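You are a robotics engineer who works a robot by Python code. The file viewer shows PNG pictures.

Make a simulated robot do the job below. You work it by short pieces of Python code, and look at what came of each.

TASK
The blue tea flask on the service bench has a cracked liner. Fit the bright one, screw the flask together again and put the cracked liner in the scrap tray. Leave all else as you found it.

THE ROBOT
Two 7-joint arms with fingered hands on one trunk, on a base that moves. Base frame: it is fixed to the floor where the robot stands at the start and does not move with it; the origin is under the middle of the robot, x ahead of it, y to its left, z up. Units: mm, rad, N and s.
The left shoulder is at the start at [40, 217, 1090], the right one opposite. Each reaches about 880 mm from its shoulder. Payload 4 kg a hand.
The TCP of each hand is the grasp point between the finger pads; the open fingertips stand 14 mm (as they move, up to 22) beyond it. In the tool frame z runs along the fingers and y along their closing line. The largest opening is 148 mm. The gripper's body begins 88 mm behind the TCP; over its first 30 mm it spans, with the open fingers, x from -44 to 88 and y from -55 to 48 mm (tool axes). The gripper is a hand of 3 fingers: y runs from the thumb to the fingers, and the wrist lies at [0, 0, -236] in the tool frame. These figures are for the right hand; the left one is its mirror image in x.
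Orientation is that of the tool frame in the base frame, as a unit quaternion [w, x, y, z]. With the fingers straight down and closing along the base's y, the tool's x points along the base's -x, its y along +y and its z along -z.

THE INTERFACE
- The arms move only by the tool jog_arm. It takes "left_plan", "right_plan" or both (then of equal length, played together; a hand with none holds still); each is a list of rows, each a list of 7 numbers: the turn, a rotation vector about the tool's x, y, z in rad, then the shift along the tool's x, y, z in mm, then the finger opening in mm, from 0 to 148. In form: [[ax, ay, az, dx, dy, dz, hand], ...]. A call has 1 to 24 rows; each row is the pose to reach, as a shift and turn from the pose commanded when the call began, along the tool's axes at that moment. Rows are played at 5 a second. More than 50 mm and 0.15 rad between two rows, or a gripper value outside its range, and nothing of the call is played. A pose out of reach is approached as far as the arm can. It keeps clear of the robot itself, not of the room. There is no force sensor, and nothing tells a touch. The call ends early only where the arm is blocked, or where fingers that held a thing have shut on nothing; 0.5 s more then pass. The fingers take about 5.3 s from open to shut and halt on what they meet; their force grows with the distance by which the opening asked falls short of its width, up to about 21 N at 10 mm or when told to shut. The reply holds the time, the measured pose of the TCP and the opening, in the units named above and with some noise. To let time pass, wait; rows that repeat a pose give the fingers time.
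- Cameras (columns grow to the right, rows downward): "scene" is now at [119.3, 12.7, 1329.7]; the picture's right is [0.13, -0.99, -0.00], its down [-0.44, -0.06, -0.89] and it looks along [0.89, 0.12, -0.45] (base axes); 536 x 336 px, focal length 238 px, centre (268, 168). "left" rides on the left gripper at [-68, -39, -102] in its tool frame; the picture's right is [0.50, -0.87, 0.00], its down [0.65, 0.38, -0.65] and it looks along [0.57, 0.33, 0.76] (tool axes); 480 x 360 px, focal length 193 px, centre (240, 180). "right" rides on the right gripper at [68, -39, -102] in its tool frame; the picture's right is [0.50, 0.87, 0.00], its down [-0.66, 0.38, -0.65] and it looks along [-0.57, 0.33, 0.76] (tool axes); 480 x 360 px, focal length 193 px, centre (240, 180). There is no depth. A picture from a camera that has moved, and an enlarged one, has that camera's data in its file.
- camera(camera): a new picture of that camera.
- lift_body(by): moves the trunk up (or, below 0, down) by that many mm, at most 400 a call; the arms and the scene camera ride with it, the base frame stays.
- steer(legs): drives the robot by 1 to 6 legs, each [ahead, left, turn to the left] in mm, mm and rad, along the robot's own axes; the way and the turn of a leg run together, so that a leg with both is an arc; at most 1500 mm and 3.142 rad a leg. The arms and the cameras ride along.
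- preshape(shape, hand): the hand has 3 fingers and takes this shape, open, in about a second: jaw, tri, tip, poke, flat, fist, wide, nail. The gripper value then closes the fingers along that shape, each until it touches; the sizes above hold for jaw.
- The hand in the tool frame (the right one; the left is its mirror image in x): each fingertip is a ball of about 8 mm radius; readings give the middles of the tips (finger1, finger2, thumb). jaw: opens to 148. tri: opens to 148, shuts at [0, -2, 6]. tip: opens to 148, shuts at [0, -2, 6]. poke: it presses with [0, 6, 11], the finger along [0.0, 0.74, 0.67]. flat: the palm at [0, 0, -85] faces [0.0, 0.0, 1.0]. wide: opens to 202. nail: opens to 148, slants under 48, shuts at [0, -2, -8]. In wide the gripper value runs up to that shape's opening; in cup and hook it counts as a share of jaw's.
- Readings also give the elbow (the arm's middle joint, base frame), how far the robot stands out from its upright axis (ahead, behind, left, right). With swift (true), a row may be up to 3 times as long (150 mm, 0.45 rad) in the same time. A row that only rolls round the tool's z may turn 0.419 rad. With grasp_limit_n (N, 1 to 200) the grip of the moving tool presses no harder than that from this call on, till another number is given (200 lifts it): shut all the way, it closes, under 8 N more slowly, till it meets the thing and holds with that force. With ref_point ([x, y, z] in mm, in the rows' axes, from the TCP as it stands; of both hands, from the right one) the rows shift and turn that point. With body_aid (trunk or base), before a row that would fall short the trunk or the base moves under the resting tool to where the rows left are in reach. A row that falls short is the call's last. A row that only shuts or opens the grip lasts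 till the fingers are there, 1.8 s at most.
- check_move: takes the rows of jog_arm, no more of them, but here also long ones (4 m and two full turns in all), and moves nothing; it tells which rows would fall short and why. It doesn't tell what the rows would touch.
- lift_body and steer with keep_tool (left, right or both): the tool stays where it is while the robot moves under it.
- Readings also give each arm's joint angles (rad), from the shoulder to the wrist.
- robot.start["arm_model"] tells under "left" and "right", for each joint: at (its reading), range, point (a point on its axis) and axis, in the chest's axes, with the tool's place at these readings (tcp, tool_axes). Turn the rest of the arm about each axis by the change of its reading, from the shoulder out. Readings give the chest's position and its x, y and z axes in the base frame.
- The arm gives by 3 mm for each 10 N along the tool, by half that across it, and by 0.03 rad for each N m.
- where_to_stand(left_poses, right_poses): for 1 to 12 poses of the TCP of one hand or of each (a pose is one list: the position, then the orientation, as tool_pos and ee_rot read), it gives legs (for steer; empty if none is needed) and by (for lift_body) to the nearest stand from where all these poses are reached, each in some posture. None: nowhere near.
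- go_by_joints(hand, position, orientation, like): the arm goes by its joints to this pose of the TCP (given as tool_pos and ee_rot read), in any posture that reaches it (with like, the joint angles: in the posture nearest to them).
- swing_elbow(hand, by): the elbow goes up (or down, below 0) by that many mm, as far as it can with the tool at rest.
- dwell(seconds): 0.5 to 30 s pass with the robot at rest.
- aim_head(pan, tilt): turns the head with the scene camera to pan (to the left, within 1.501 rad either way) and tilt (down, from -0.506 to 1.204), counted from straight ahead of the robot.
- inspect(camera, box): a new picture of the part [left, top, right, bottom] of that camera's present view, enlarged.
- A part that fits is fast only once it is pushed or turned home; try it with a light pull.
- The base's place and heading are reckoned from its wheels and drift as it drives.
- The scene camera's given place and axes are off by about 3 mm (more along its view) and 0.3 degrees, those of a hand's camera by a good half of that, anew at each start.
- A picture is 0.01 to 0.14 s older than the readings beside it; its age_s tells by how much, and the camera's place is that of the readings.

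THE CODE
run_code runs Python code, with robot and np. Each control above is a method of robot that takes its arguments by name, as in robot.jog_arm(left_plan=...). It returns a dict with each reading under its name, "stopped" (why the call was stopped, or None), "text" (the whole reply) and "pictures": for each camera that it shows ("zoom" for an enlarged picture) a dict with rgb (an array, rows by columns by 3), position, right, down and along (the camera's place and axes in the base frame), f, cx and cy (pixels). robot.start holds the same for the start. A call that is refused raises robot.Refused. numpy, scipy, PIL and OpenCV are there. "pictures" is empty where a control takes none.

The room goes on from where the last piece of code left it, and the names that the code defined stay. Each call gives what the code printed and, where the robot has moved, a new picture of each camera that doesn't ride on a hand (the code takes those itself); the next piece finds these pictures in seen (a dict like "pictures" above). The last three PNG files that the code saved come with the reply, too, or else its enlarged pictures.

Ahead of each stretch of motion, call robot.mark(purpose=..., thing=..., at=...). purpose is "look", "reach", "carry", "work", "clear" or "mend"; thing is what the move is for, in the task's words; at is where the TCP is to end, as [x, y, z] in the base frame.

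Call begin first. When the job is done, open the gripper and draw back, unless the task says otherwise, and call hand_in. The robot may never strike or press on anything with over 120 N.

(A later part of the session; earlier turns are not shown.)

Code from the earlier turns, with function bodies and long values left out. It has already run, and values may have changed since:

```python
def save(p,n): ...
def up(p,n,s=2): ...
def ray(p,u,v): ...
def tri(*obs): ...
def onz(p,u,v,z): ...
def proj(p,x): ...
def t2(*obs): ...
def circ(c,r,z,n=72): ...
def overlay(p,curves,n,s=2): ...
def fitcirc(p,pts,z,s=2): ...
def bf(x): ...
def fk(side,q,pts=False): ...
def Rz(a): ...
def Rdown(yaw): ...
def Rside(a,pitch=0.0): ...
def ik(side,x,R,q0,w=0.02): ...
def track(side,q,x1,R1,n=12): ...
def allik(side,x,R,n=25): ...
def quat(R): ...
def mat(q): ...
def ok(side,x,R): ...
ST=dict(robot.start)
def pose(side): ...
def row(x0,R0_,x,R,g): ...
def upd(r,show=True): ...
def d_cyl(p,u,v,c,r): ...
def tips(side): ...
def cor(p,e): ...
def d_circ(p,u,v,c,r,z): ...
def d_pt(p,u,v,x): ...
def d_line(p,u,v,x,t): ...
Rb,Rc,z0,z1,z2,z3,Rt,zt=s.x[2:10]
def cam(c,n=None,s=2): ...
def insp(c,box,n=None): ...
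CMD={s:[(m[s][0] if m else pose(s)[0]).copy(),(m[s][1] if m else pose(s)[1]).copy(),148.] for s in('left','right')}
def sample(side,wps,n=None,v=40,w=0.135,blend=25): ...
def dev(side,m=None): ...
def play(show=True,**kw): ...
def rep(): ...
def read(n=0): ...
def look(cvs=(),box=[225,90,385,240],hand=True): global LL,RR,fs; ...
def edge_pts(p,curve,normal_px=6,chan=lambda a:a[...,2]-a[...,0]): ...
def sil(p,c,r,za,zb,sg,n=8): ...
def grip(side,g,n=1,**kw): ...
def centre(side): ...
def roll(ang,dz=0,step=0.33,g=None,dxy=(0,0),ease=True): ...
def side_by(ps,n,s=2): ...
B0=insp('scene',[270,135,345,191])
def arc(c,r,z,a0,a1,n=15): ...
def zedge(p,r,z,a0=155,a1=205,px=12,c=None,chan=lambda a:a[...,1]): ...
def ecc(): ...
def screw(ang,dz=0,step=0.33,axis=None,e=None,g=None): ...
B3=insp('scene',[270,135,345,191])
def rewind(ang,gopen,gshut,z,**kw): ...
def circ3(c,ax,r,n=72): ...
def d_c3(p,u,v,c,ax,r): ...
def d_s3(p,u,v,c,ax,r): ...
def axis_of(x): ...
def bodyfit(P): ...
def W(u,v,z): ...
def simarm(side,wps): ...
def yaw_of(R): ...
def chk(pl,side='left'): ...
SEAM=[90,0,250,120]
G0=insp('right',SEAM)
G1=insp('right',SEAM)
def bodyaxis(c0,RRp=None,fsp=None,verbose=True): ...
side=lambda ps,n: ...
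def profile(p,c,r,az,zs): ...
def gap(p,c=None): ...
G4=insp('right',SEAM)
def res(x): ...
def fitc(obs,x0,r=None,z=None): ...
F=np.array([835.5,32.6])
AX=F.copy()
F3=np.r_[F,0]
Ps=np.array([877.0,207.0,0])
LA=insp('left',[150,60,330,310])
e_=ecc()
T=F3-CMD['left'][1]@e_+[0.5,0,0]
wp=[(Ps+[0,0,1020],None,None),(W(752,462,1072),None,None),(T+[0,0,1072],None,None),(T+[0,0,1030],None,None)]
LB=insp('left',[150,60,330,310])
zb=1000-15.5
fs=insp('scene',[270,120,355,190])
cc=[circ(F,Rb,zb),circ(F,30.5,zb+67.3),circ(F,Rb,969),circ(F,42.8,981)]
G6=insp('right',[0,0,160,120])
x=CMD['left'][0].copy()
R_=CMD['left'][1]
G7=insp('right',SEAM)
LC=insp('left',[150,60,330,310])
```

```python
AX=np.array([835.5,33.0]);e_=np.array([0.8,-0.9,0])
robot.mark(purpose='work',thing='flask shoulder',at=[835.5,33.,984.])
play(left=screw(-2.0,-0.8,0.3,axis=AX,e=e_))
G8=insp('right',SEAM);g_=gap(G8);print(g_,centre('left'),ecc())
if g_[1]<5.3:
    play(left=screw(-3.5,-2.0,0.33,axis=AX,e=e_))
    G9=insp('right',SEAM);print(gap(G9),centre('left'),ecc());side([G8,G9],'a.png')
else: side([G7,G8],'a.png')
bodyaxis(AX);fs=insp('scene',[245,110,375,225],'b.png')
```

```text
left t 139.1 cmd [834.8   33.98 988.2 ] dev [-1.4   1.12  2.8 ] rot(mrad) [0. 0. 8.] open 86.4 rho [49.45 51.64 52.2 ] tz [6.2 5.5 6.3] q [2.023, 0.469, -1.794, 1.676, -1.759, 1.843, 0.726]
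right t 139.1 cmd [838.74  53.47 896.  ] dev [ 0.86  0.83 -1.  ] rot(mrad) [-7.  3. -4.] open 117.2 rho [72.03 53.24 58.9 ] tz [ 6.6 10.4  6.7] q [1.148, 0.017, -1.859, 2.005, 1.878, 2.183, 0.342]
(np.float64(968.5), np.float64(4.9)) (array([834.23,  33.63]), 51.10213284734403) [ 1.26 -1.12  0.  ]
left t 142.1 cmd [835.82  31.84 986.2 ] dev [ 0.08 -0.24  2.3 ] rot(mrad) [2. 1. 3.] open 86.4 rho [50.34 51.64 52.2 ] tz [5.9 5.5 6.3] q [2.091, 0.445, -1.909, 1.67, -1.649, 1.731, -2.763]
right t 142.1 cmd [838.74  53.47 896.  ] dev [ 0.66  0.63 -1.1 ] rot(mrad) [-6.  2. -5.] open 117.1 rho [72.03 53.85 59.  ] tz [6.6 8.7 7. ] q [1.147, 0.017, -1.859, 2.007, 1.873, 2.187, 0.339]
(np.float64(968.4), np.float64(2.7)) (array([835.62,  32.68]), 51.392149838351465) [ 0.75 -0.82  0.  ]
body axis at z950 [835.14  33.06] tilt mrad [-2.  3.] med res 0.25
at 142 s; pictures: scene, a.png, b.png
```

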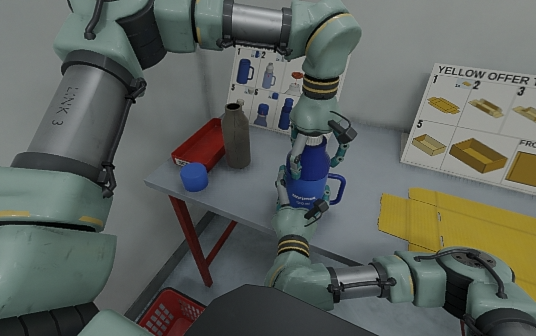

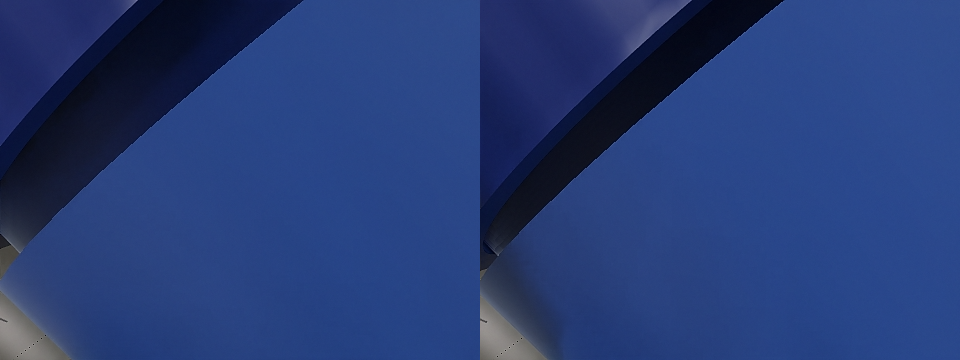

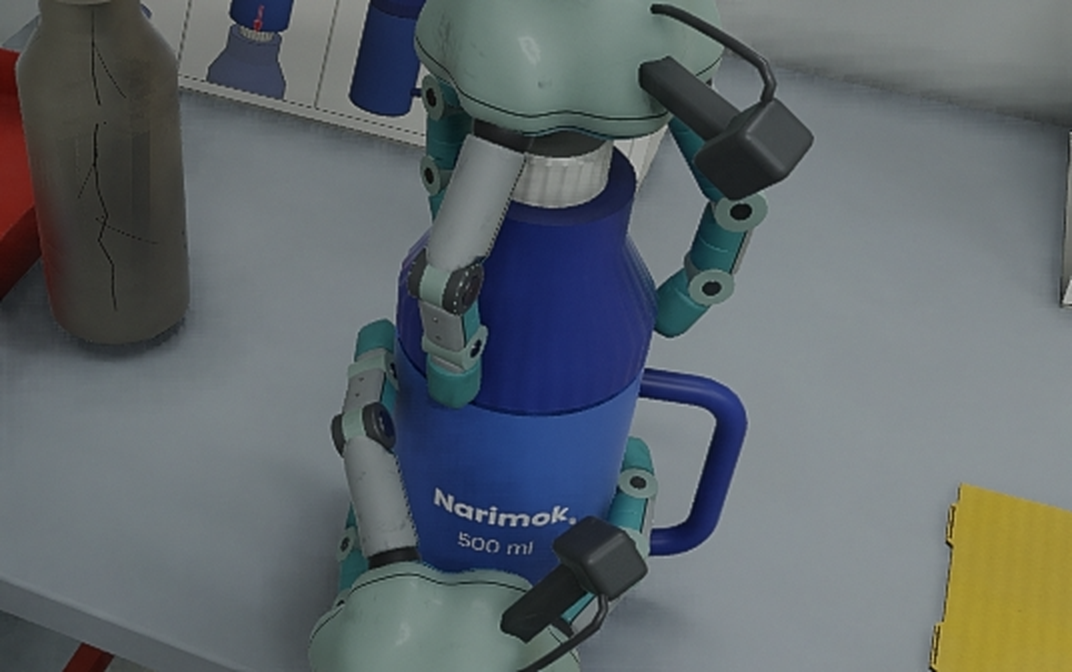

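```python
AX=np.array([835.3,32.8])
rewind(5.3,106,74,986.3,show=False)
e_=ecc();print(e_,centre('left'))
play(left=screw(-3.6,-2.6,0.33,axis=AX,e=e_))
G10=insp('right',SEAM);print(gap(G10),centre('left'),ecc());side([G0,G10],'a.png')
RRa=cam('right');LLa=cam('left');side([RRa,LLa],'b.png')
```

```text
opened 104.9
[-1.11 -0.45  0.  ] (array([833.69,  32.53]), 51.766104039231124)
left t 151.1 cmd [834.5   33.69 983.7 ] dev [0.1  0.21 1.5 ] rot(mrad) [ 6. -1.  6.] open 86.9 rho [52.51 50.27 52.2 ] tz [5.5 6.4 6.2] q [2.058, 0.457, -1.871, 1.682, -1.696, 1.763, -1.052]
right t 151.1 cmd [838.74  53.47 896.  ] dev [ 0.86  0.53 -1.1 ] rot(mrad) [-4.  1. -7.] open 117.1 rho [72.03 54.51 59.  ] tz [6.6 9.2 7. ] q [1.145, 0.016, -1.859, 2.004, 1.871, 2.189, 0.339]
(np.float64(969.0), np.float64(0.45)) (array([835.53,  32.88]), 51.66563651783267) [-1.28 -0.56  0.  ]
at 151 s; pictures: scene, a.png, b.png
```

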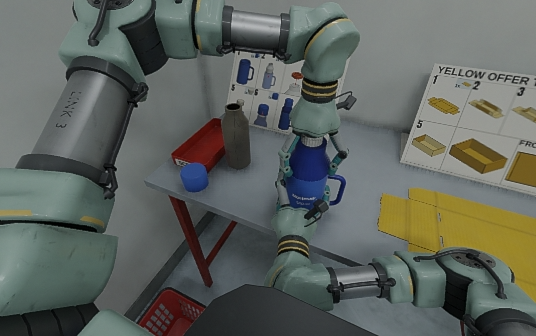

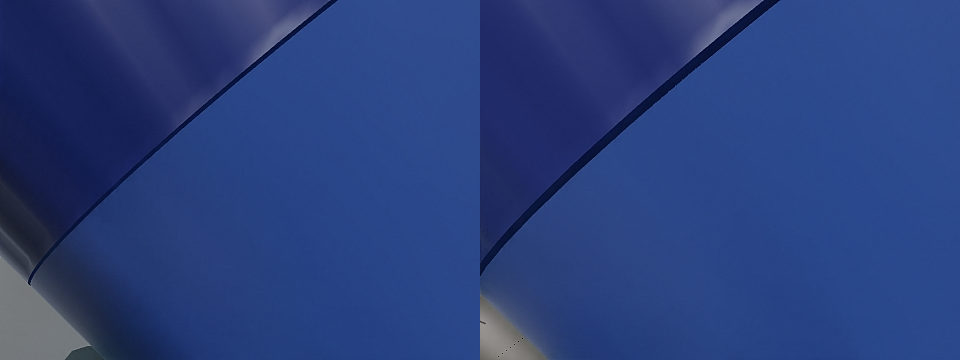

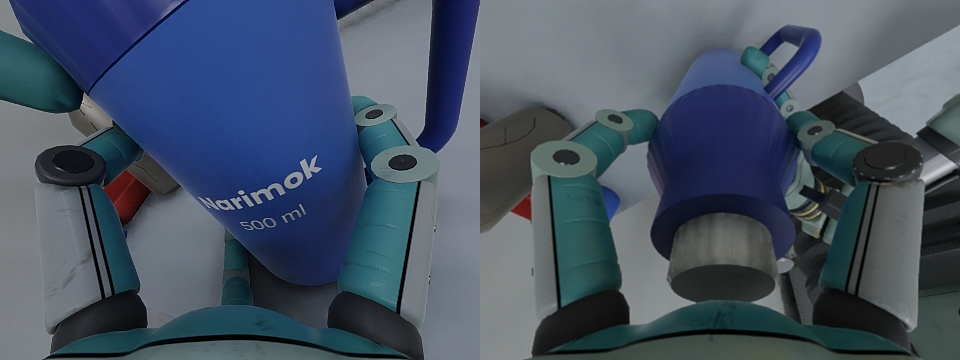

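```python
play(left=screw(-0.47,-0.3,0.1,axis=AX,e=e_))
G11=insp('right',SEAM);print(gap(G11),centre('left'),ecc(),ST['left_fingertips']);side([G0,G11],'a.png')
RRb=cam('right');LLb=cam('left');side([RRa,RRb],'b.png');side([LLa,LLb],'c.png')
```

```text
left t 152.9 cmd [834.99  33.95 983.4 ] dev [-0.49 -0.05  1.5 ] rot(mrad) [ 0.  0. 15.] open 87.0 rho [50.42 50.18 53.3 ] tz [6. 6. 6.] q [2.065, 0.457, -1.883, 1.686, -1.682, 1.747, -1.51]
right t 152.9 cmd [838.74  53.47 896.  ] dev [ 2.86  0.93 -0.7 ] rot(mrad) [ -5.   7. -13.] open 117.2 rho [72.03 54.51 59.  ] tz [6.6 9.2 7. ] q [1.141, 0.01, -1.854, 1.998, 1.869, 2.204, 0.325]
(np.float64(968.8), np.float64(0.25)) (array([833.01,  32.5 ]), 51.26442438692863) [-0.18 -2.04  0.  ] [[-44.4, 23.9, 6.0], [45.1, 22.0, 6.0], [0.0, -53.3, 6.0]]
at 153 s; pictures: scene, a.png, b.png, c.png
```

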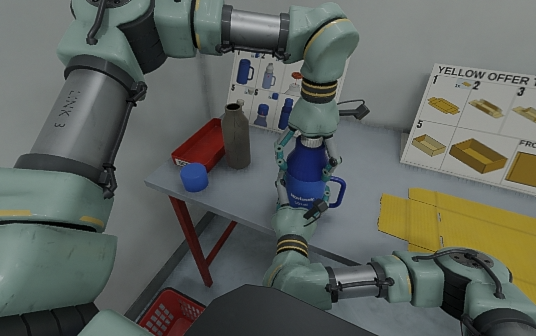

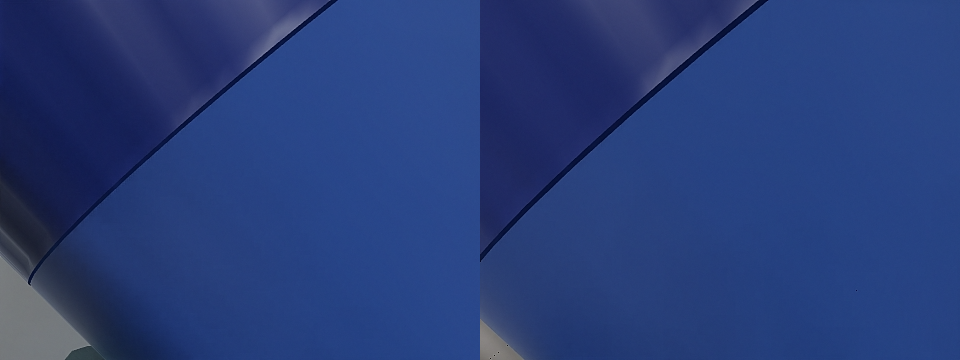

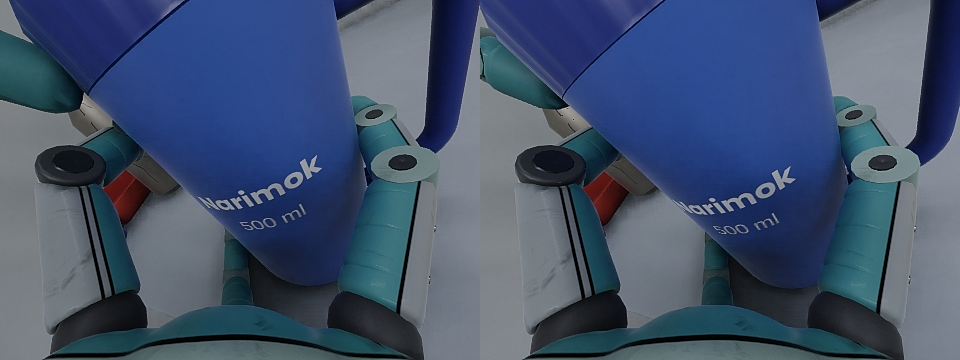

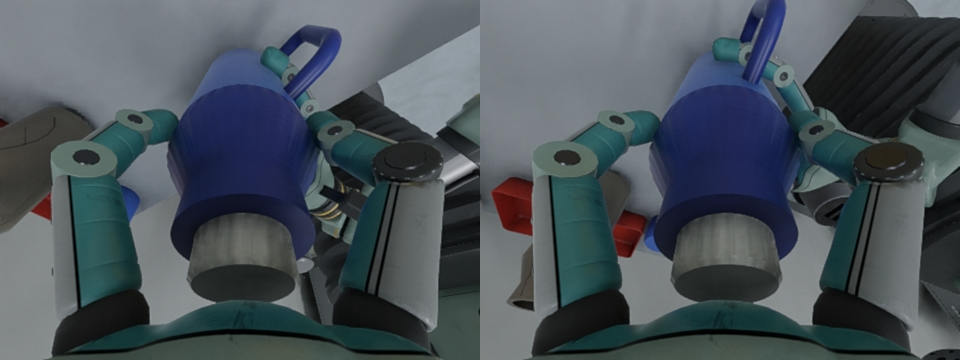

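```python
LD=insp('left',[150,0,330,310])
play(left=screw(-0.14,0,0.07,axis=AX,e=e_))
G12=insp('right',SEAM);print(gap(G12),centre('left'),ecc(),ST['left_fingertips']);side([G11,G12],'a.png')
RRc=cam('right');LE=insp('left',[150,0,330,310]);side([RRb,RRc],'b.png');side([LD,LE],'c.png')
```

```text
left t 154.1 cmd [835.15  33.99 983.4 ] dev [-0.25 -0.09  1.5 ] rot(mrad) [ 2.  3. 15.] open 87.1 rho [51.66 49.65 53.3 ] tz [5.7 6.2 6. ] q [2.068, 0.456, -1.887, 1.684, -1.677, 1.744, -1.653]
right t 154.1 cmd [838.74  53.47 896.  ] dev [ 2.46  0.93 -0.7 ] rot(mrad) [ -6.   6. -12.] open 117.1 rho [72.33 54.51 59.  ] tz [5.3 9.2 7. ] q [1.141, 0.012, -1.854, 2.0, 1.868, 2.201, 0.328]
(np.float64(968.9), np.float64(0.2)) (array([833.89,  32.02]), 51.51061962388479) [-1.15 -1.8   0.  ] [[-45.9, 23.7, 5.7], [44.0, 23.0, 6.2], [0.0, -53.3, 6.0]]
at 154 s; pictures: scene, a.png, b.png, c.png
```

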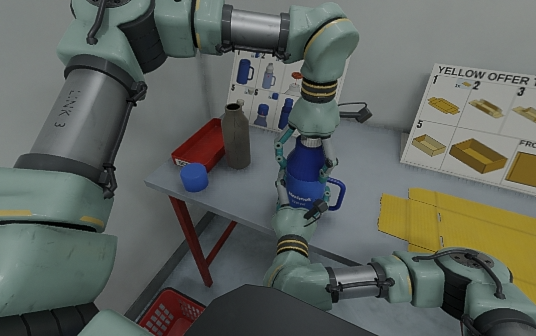

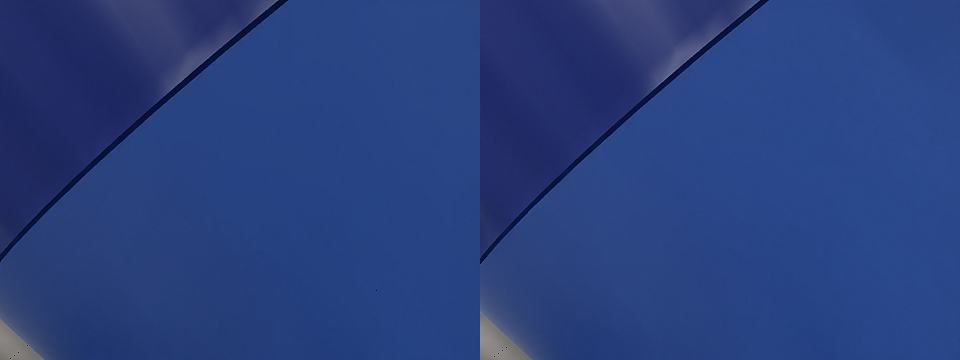

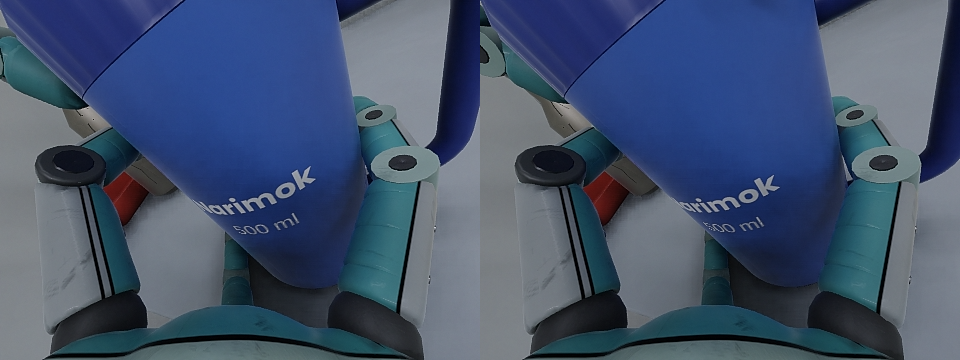

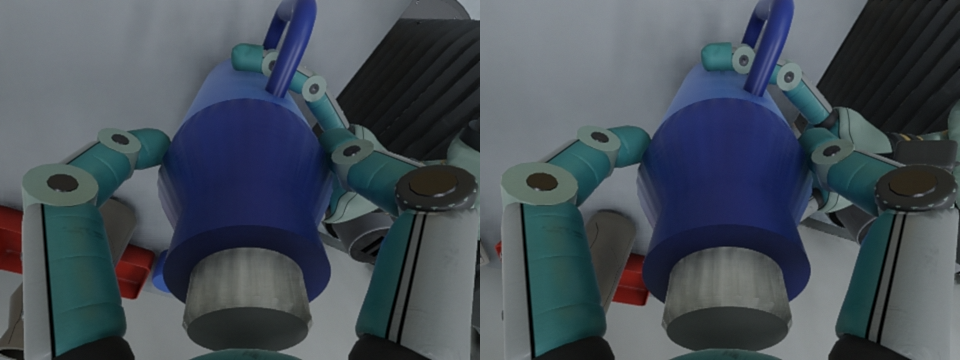

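```python
bx=bodyaxis(AX)
def fine(p,c):
    zs=np.arange(964,974,.01);ws=[]
    for a_ in np.arange(150,176,.5):
        b=profile(p,c,Rb,np.radians(a_),zs)[:,2];i=np.argmin(b)
        lo=np.median(b[max(i-160,0):i-110]);hi=np.median(b[i+110:i+160]);m=b[i]
        j=i
        while j>0 and b[j]<(lo+m)/2:j-=1
        k=i
        while k<len(b)-1 and b[k]<(hi+m)/2:k+=1
        ws.append(zs[k]-zs[j])
    return round(float(np.median(ws)),3)
print('orig',fine(G0,[840.7,33.6]),'1rad',fine(G1,[836,33.8]),'G10',fine(G10,[835.2,33]),'G11',fine(G11,bx[:2]),'G12',fine(G12,bx[:2]))
```

```text
body axis at z950 [834.84  33.95] tilt mrad [-3.  4.] med res 0.32
numpy/_core/fromnumeric.py:3860: RuntimeWarning: Mean of empty slice.
  return _methods._mean(a, axis=axis, dtype=dtype,
numpy/_core/_methods.py:144: RuntimeWarning: invalid value encountered in scalar divide
  ret = ret.dtype.type(ret / rcount)
orig 0.26 1rad 0.79 G10 0.48 G11 0.29 G12 0.27
at 154 s; pictures: 343_zoom.png
```

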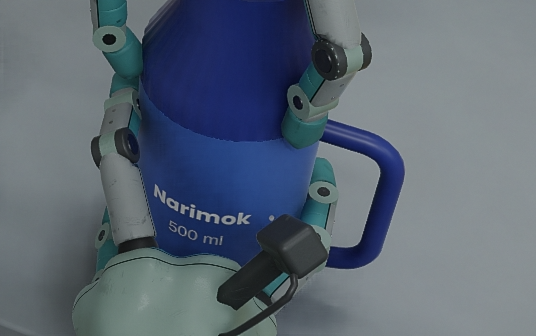

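```python
print(yaw_of(CMD['left'][1]))
x=CMD['left'][0].copy();R_=CMD['left'][1]
robot.mark(purpose='clear',thing='flask shoulder',at=[float(x[0]),float(x[1]),1084.])
play(left=[(x+[0,0,1],R_,106)]*3,show=False)
Pc=np.array([915.2,331.8,0])
robot.mark(purpose='reach',thing='flask cup',at=[915.,332.,852.5])
wp=[([834.7,33.2,1040],Rdown(-0.95),106),([834.7,33.2,1088],Rdown(-0.75),106),(W(750,470,1080),Rdown(-0.2),96),(Pc+[0,0,980],Rdown(0.45),88),(Pc+[0,0,895],None,88)]
play(left=chk(sample('left',wp,v=32,blend=22)))
cc=[circ(Pc,Rc,820.5),circ(Pc,Rt,820.5+51.6)]
LL=insp('left',[150,40,330,220]);overlay(LL,cc,'b.png');fs=insp('scene',[150,140,240,200]);overlay(fs,cc,'a.png')
F=np.array([835.2,32.8]);B20=insp('scene',[265,115,360,185]);overlay(B20,[circ(F,30.5,1036),circ(F,21,1036.5),circ(F,21,1054),circ(F,30.5,1014),circ(F,Rb,988),circ(F,Rb,z1)],'c.png');bodyaxis(AX)
```

```text
-1.0599999999999998
left t 159.7 cmd [915.2 331.8 895. ] dev [-0.5  0.5  1.1] rot(mrad) [ 2. -2. -0.] open 89.3 rho [52.18 52.58 53.1 ] tz [5.7 6.6 6.1] q [2.098, 1.133, -2.145, 1.752, -1.911, 1.737, -0.737]
right t 159.7 cmd [838.74  53.47 896.  ] dev [-0.04  1.23  0.6 ] rot(mrad) [-2.  1. -0.] open 118.6 rho [72.78 54.3  59.  ] tz [ 7.  10.3  7. ] q [1.147, 0.021, -1.857, 2.011, 1.874, 2.185, 0.346]
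body axis at z950 [829.76  33.81] tilt mrad [-22. -17.] med res 0.49
at 160 s; pictures: scene, b.png, a.png, c.png
```

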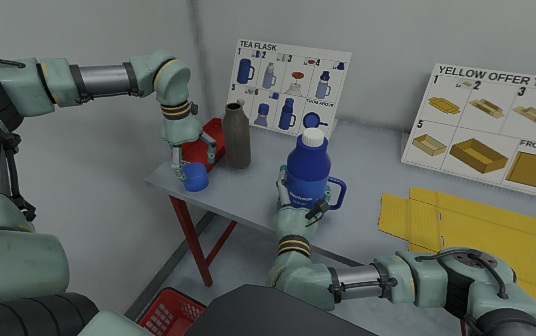

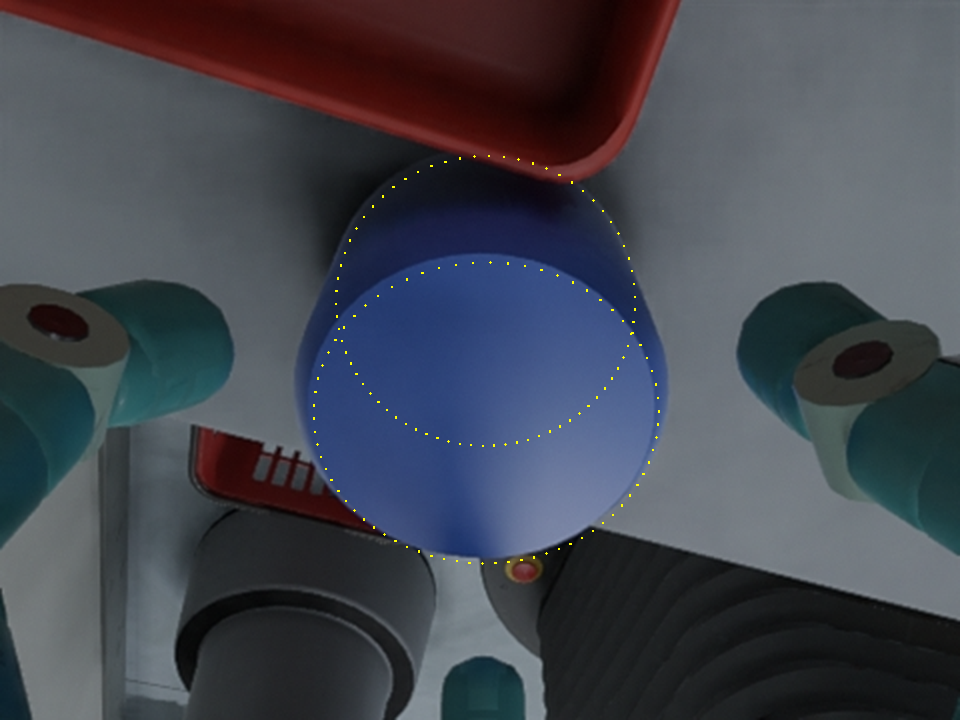

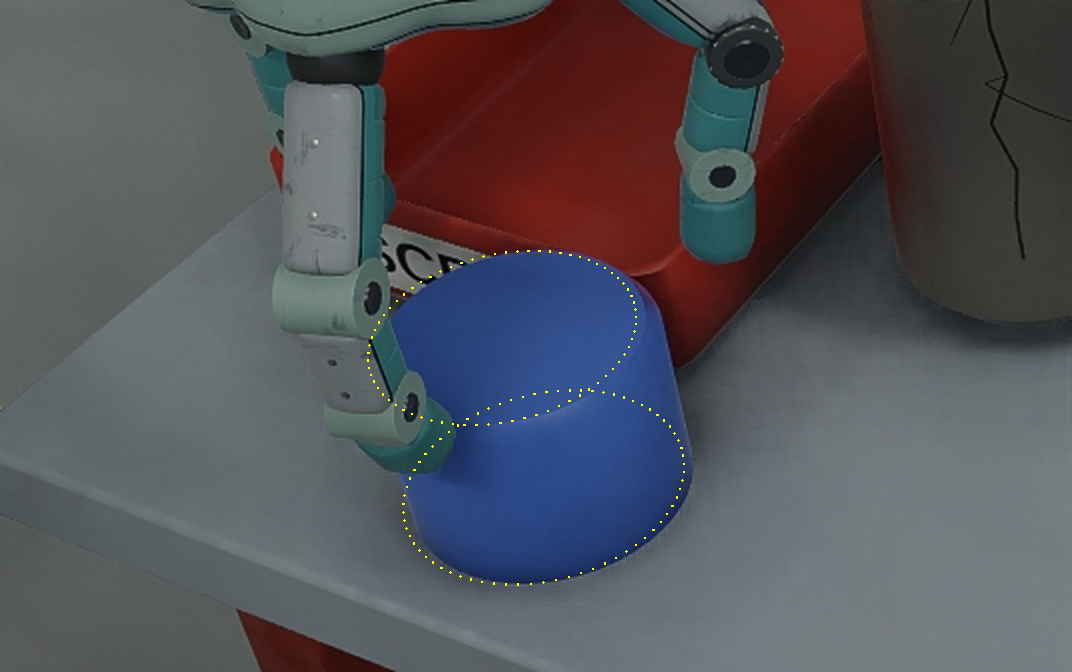

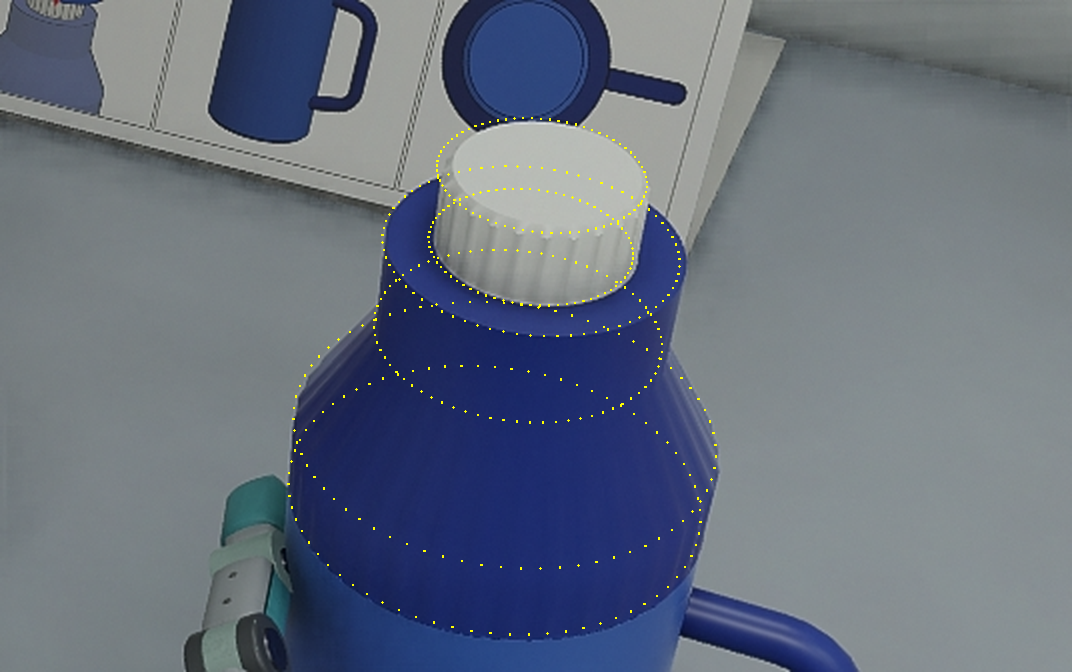

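```python
bodyaxis([833,33.5]);bodyaxis([832,34])
Pc=np.array([916.6,331.0,0])
play(left=sample('left',[(Pc+[0,0,851.5],None,85)],v=14),show=False)
grip('left',52,2);e_=ecc();print(e_,centre('left'));LA=insp('left',[150,60,330,240])
F=np.array([833.2,32.6]);AX=F.copy();F3=np.r_[F,0]
robot.mark(purpose='carry',thing='flask cup',at=[float(F[0]),float(F[1]),1050.])
Rn_=Rdown(1.6);T=F3-Rn_@e_
wp=[(Pc+[0,0,900],None,None),(W(730,610,1040),Rdown(0.75),None),(W(750,450,1110),Rdown(1.25),None),(T+[0,0,1110],Rn_,None),(T+[0,0,1094],None,None)]
play(left=chk(sample('left',wp,v=28,blend=24)))
LB=insp('left',[150,60,330,240]);side([LA,LB],'b.png');fs=insp('scene',[255,85,375,185]);zb=1094-31.7
overlay(fs,[circ(F,Rc,zb),circ(F,Rt,zb+51.6),circ(F,30.5,1036),circ(F,Rb,969)],'a.png');print(centre('left'));bodyaxis([833,33.5])
LL=insp('left',[150,10,330,240]);overlay(LL,[circ(F,Rc,zb),circ(F,Rt,zb+51.6),circ(F,30.5,1014),circ(F,Rb,969)],'c.png')
```

```text
body axis at z950 [830.12  34.06] tilt mrad [-20. -17.] med res 0.61
body axis at z950 [829.39  33.53] tilt mrad [-20. -16.] med res 0.4
left t 163.1 cmd [916.6 331.  851.5] dev [ 0.5 -1.3 -0.4] rot(mrad) [ 2. -2. -0.] open 64.1 rho [40.61 39.5  38.91] tz [6.1 5.7 4.7] q [1.984, 1.134, -2.135, 1.754, -1.922, 1.621, -0.675]
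right t 163.1 cmd [838.74  53.47 896.  ] dev [0.16 1.13 0.6 ] rot(mrad) [-2.  1. -0.] open 116.6 rho [72.78 55.19 59.  ] tz [7.  9.4 7. ] q [1.147, 0.021, -1.857, 2.011, 1.874, 2.185, 0.346]
[-0.64  0.75  0.  ] (array([917.36, 330.67]), 39.679496012404414)
left t 167.7 cmd [ 833.97   31.98 1094.  ] dev [-0.77  0.12  0.3 ] rot(mrad) [-4.  1. -4.] open 64.3 rho [41.17 39.5  38.91] tz [6.  5.7 4.7] q [2.201, 0.408, -1.787, 1.477, -1.7, 2.058, 0.74]
right t 167.7 cmd [838.74  53.47 896.  ] dev [0.06 1.23 0.7 ] rot(mrad) [-2.  1. -0.] open 116.9 rho [72.78 53.18 58.6 ] tz [7.  9.2 7.2] q [1.147, 0.017, -1.857, 2.009, 1.874, 2.185, 0.342]
(array([832.24,  33.01]), 39.870866389233974)
body axis at z950 [829.06  33.29] tilt mrad [-26. -22.] med res 0.38
at 168 s; pictures: scene, b.png, a.png, c.png
```

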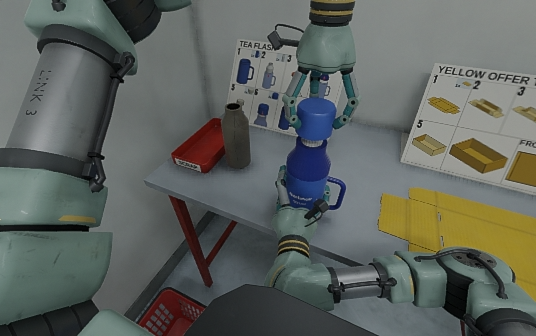

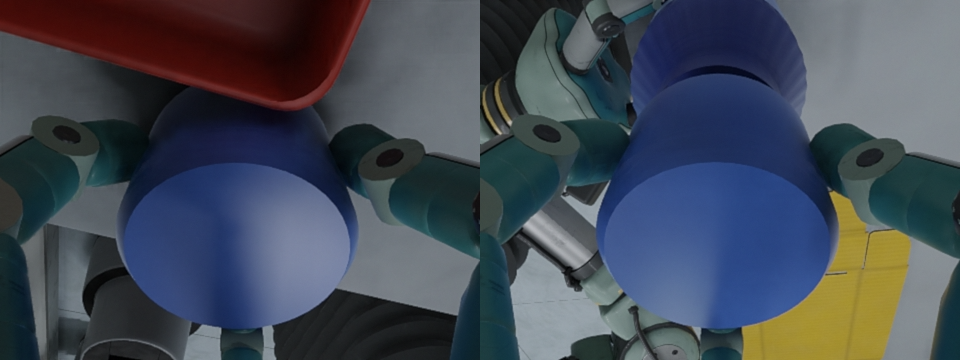

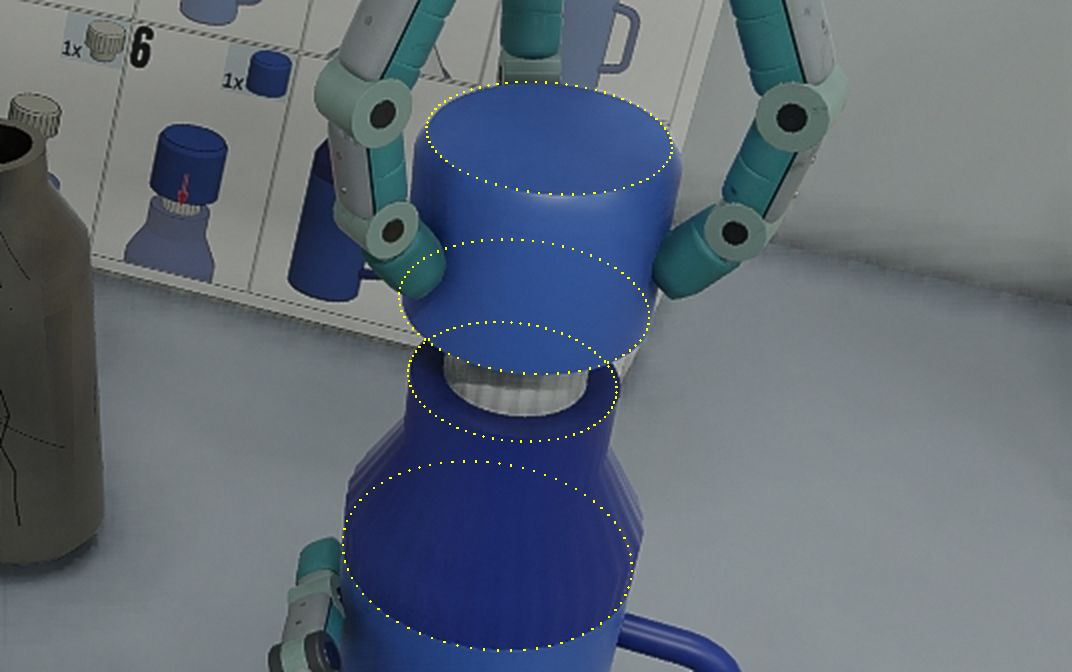

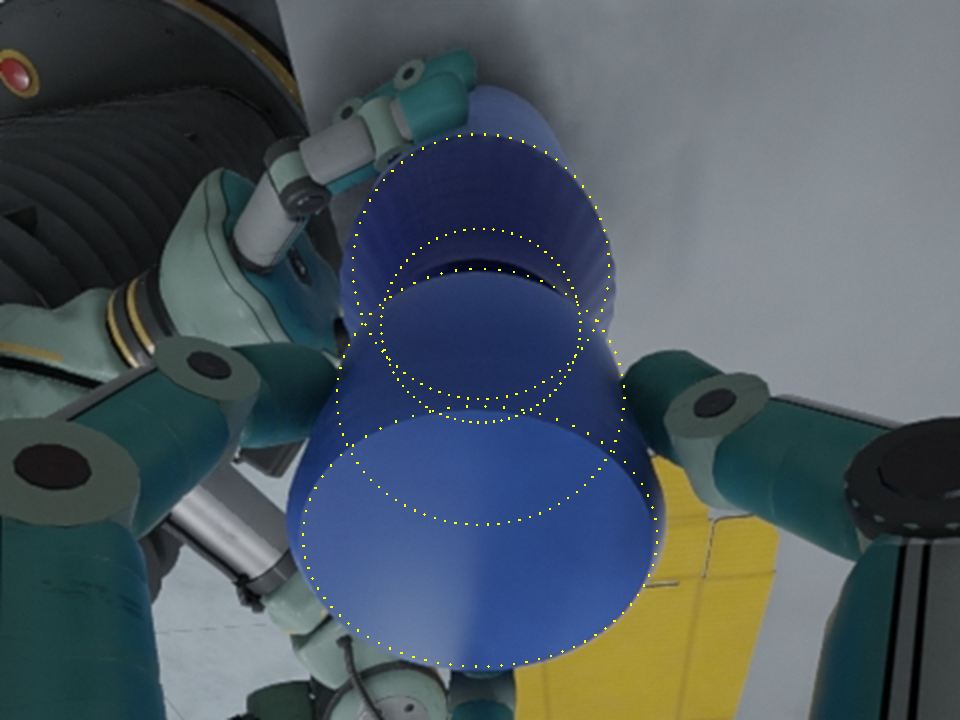

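```python
RR=cam('right');cc=[circ(F,Rb,z0),circ(F,Rb,z1),circ(F,Rb,988)]
overlay(RR,cc+[sil(RR,F,Rb,830,965,1,30),sil(RR,F,Rb,830,965,-1,30)],'a.png');overlay(LL,cc+[circ(F,30.5,1036)],'b.png')
fs=insp('scene',[250,130,380,225]);overlay(fs,cc+[sil(fs,F,Rb,830,965,1,30),sil(fs,F,Rb,830,965,-1,30)],'c.png')
```

```text
at 168 s; pictures: a.png, b.png, c.png
```

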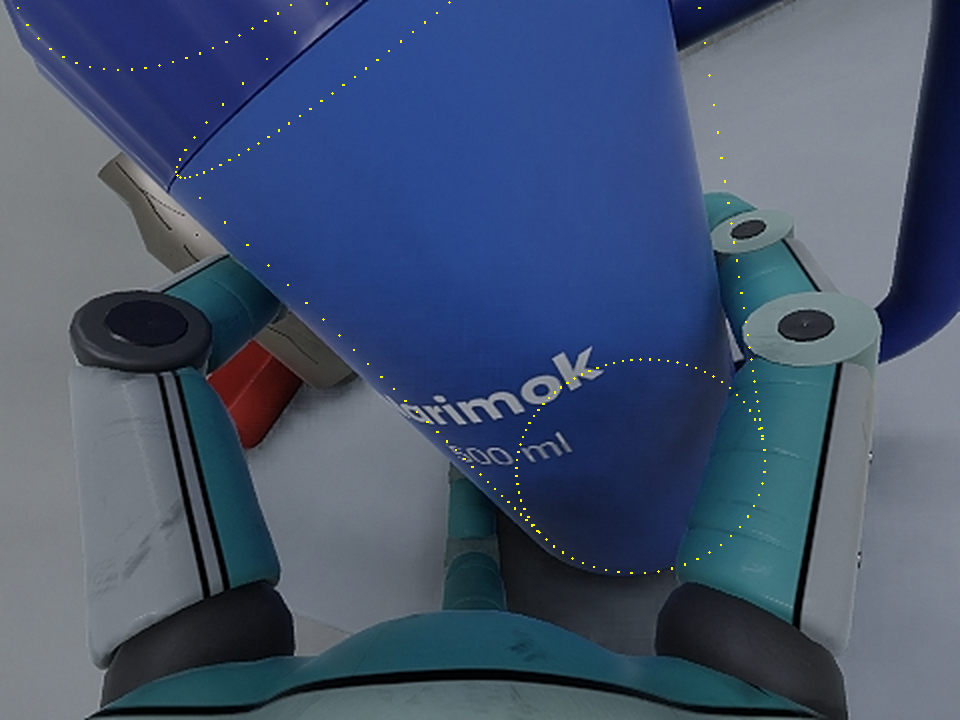

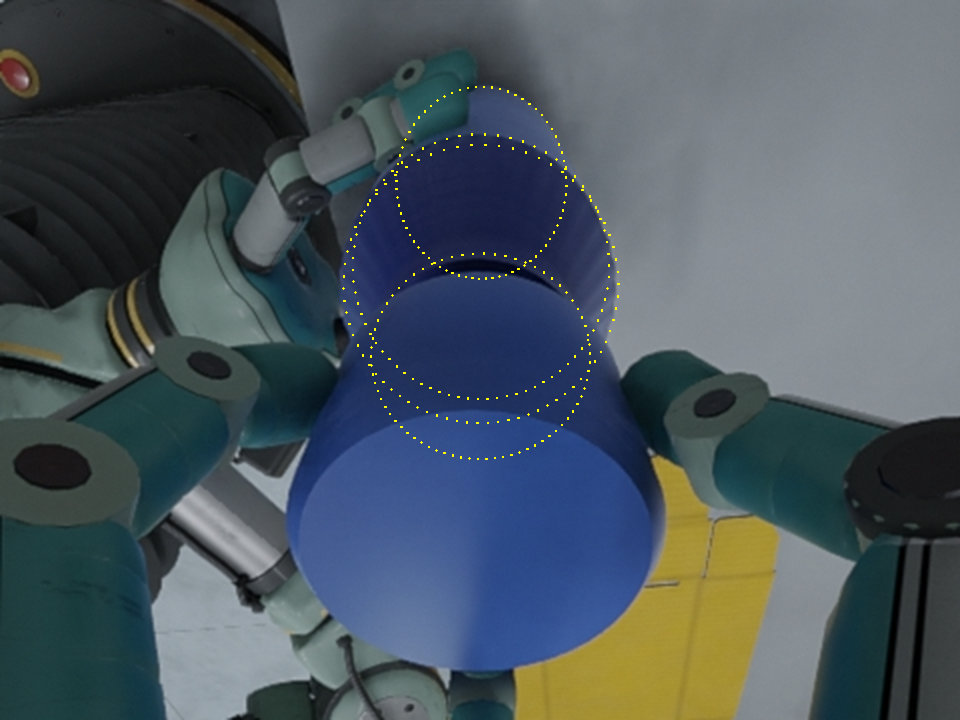

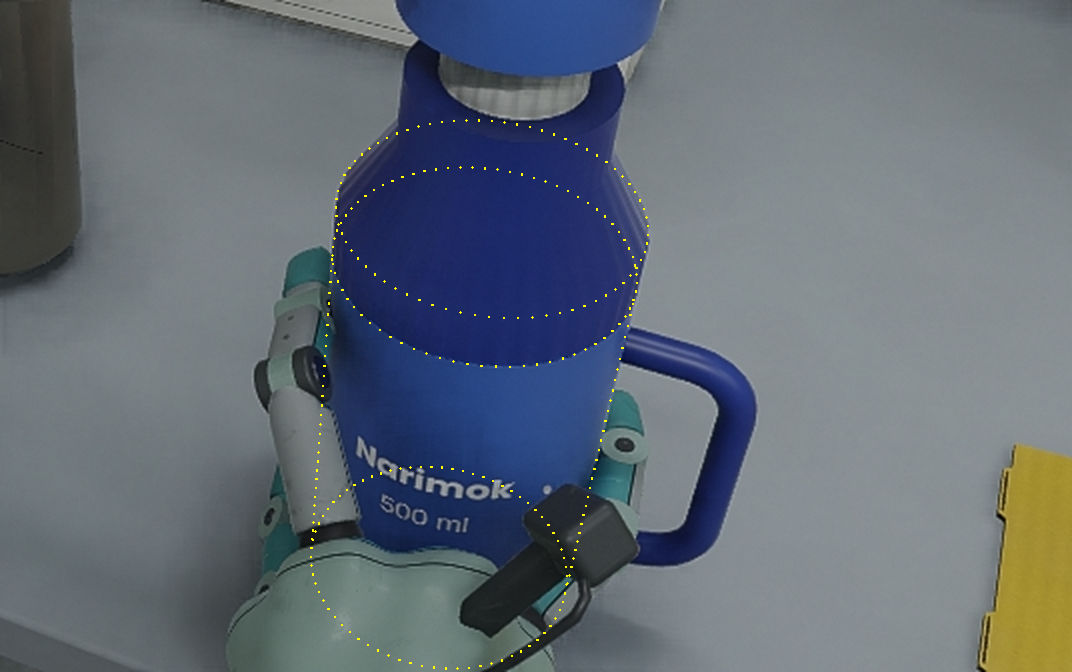

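```python
x=CMD['left'][0].copy();R_=CMD['left'][1]
play(left=[(np.array([x[0],x[1]-0.2,z]),R_,52) for z in (1091,1085,1078,1072,1068,1065,1062)])
d,w=dev('left')
if d[2]<2.2:
    play(left=[(np.array([x[0],x[1]-0.2,z]),R_,52) for z in (1059.5,1056,1053,1050.5,1049,1048)])
B21=insp('scene',[270,135,345,191]);print(zedge(B21,Rc,z2+4,165,200),zedge(B21,Rb,z1));side_by([B3,B21],'a.png');LC=insp('left',[150,60,330,240]);side([LB,LC],'b.png');print(centre('left'),ecc())
```

```text
left t 169.7 cmd [ 833.97   31.78 1062.  ] dev [-0.37 -0.08  0.3 ] rot(mrad) [-3. -0. -4.] open 64.0 rho [41.17 39.5  38.91] tz [6.  5.7 4.7] q [2.142, 0.431, -1.773, 1.553, -1.717, 1.991, 0.824]
right t 169.7 cmd [838.74  53.47 896.  ] dev [0.06 1.13 0.7 ] rot(mrad) [ 0.  0. -2.] open 117.0 rho [72.78 54.23 59.1 ] tz [7.  9.  6.9] q [1.145, 0.019, -1.859, 2.009, 1.873, 2.185, 0.346]
left t 171.5 cmd [ 833.97   31.78 1048.  ] dev [-0.37 -0.48  3.7 ] rot(mrad) [-1. -1. -4.] open 64.1 rho [41.17 39.99 38.91] tz [6.  4.9 4.7] q [2.121, 0.436, -1.773, 1.571, -1.726, 1.97, 0.845]
right t 171.5 cmd [838.74  53.47 896.  ] dev [0.26 1.23 0.6 ] rot(mrad) [-1.  2. -3.] open 116.5 rho [72.78 54.23 59.1 ] tz [7.  9.  6.9] q [1.147, 0.019, -1.859, 2.007, 1.876, 2.183, 0.347]
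1019.25 969.08
(array([832.48,  31.93]), 40.039693292877445) [-0.67  1.11  0.  ]
at 171 s; pictures: scene, a.png, b.png
```

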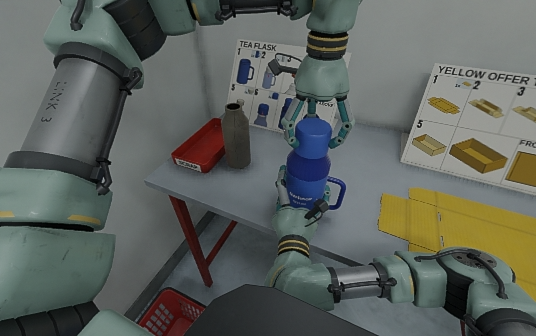

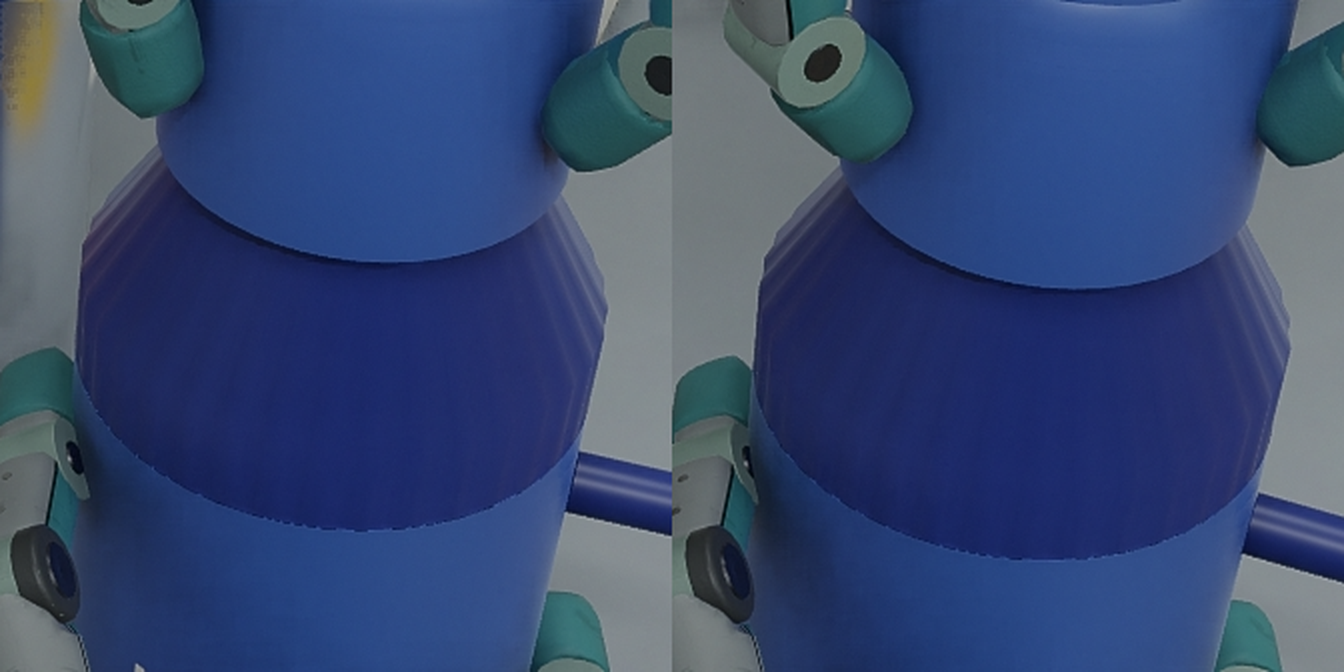

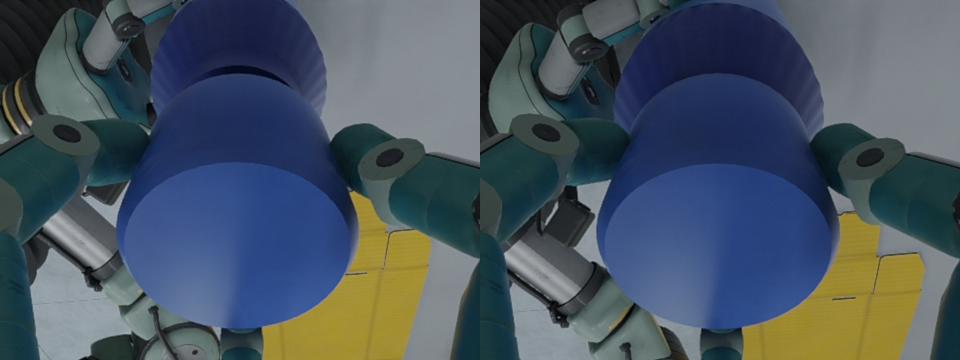

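```python
AX=np.array([832.8,32.2]);e_=np.array([-0.65,0.95,0])
def cuph():
    B=insp('scene',[270,135,345,191]);return B,round(zedge(B,Rc,z2+2,180,215)-zedge(B,Rb,z1),2)
print(cuph()[1])
robot.mark(purpose='work',thing='flask cup',at=[832.8,32.2,1046.])
play(left=screw(-3.55,-1.2,0.33,axis=AX,e=e_))
B22,h=cuph();print(h,centre('left'),ecc());side_by([B21,B22],'a.png')
```

```text
50.07
left t 174.5 cmd [ 832.16   33.16 1046.8 ] dev [-0.26  0.14  2.6 ] rot(mrad) [ 3. -1.  2.] open 64.5 rho [40.6  40.12 38.91] tz [6.  5.2 4.7] q [2.18, 0.428, -1.869, 1.588, -1.632, 1.88, -2.679]
right t 174.5 cmd [838.74  53.47 896.  ] dev [-0.04  1.23  0.6 ] rot(mrad) [-1.  1. -3.] open 117.0 rho [72.78 54.23 59.1 ] tz [7.  9.  6.9] q [1.145, 0.017, -1.859, 2.007, 1.871, 2.187, 0.342]
47.66 (array([832.73,  32.71]), 39.90168614604344) [-0.26  0.99  0.  ]
at 174 s; pictures: scene, a.png
```

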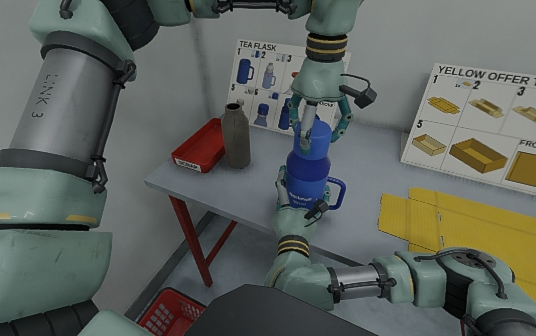

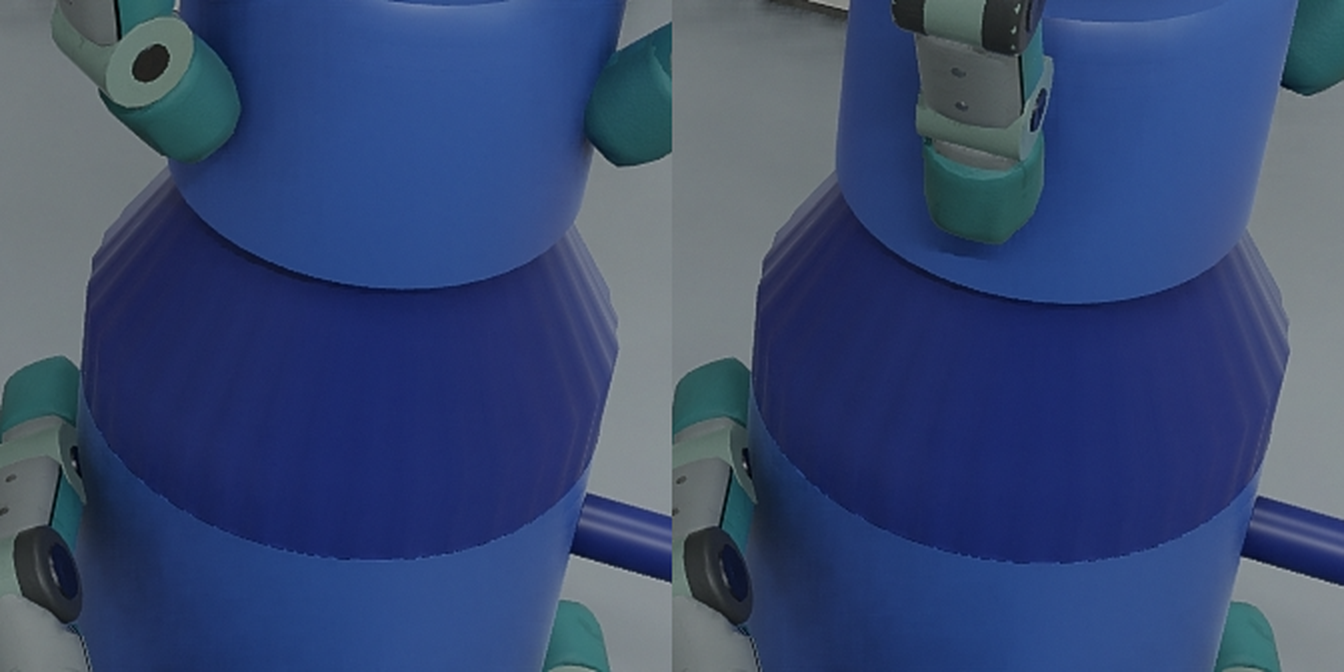

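```python
rewind(4.3,86,52,1048,show=False)
e_=ecc();print(e_,centre('left'),cuph()[1])
RRa=cam('right')
play(left=screw(-2.7,-2.0,0.33,axis=AX,e=e_))
B23,h=cuph();print(h,centre('left'),ecc());side_by([B0,B23],'a.png');RRb=cam('right');side([RRa,RRb],'b.png')
```

```text
opened 84.7
[-0.13 -0.11  0.  ] (array([832.28,  30.68]), 39.696791614421464) 47.56
left t 182.5 cmd [ 832.71   32.34 1046.  ] dev [-0.41 -1.44  0.1 ] rot(mrad) [ 6. -3. 10.] open 65.3 rho [38.86 40.   39.8 ] tz [5.2 4.5 5.1] q [2.154, 0.431, -1.834, 1.593, -1.669, 1.904, -1.066]
right t 182.5 cmd [838.74  53.47 896.  ] dev [ 0.76  1.13 -0.5 ] rot(mrad) [ 2. -1. -8.] open 117.0 rho [73.51 53.9  59.7 ] tz [7.8 8.9 7.2] q [1.143, 0.014, -1.855, 2.005, 1.864, 2.199, 0.332]
45.76 (array([831.61,  30.91]), 39.545524247384094) [ 0.66 -0.26  0.  ]
at 182 s; pictures: scene, a.png, b.png
```

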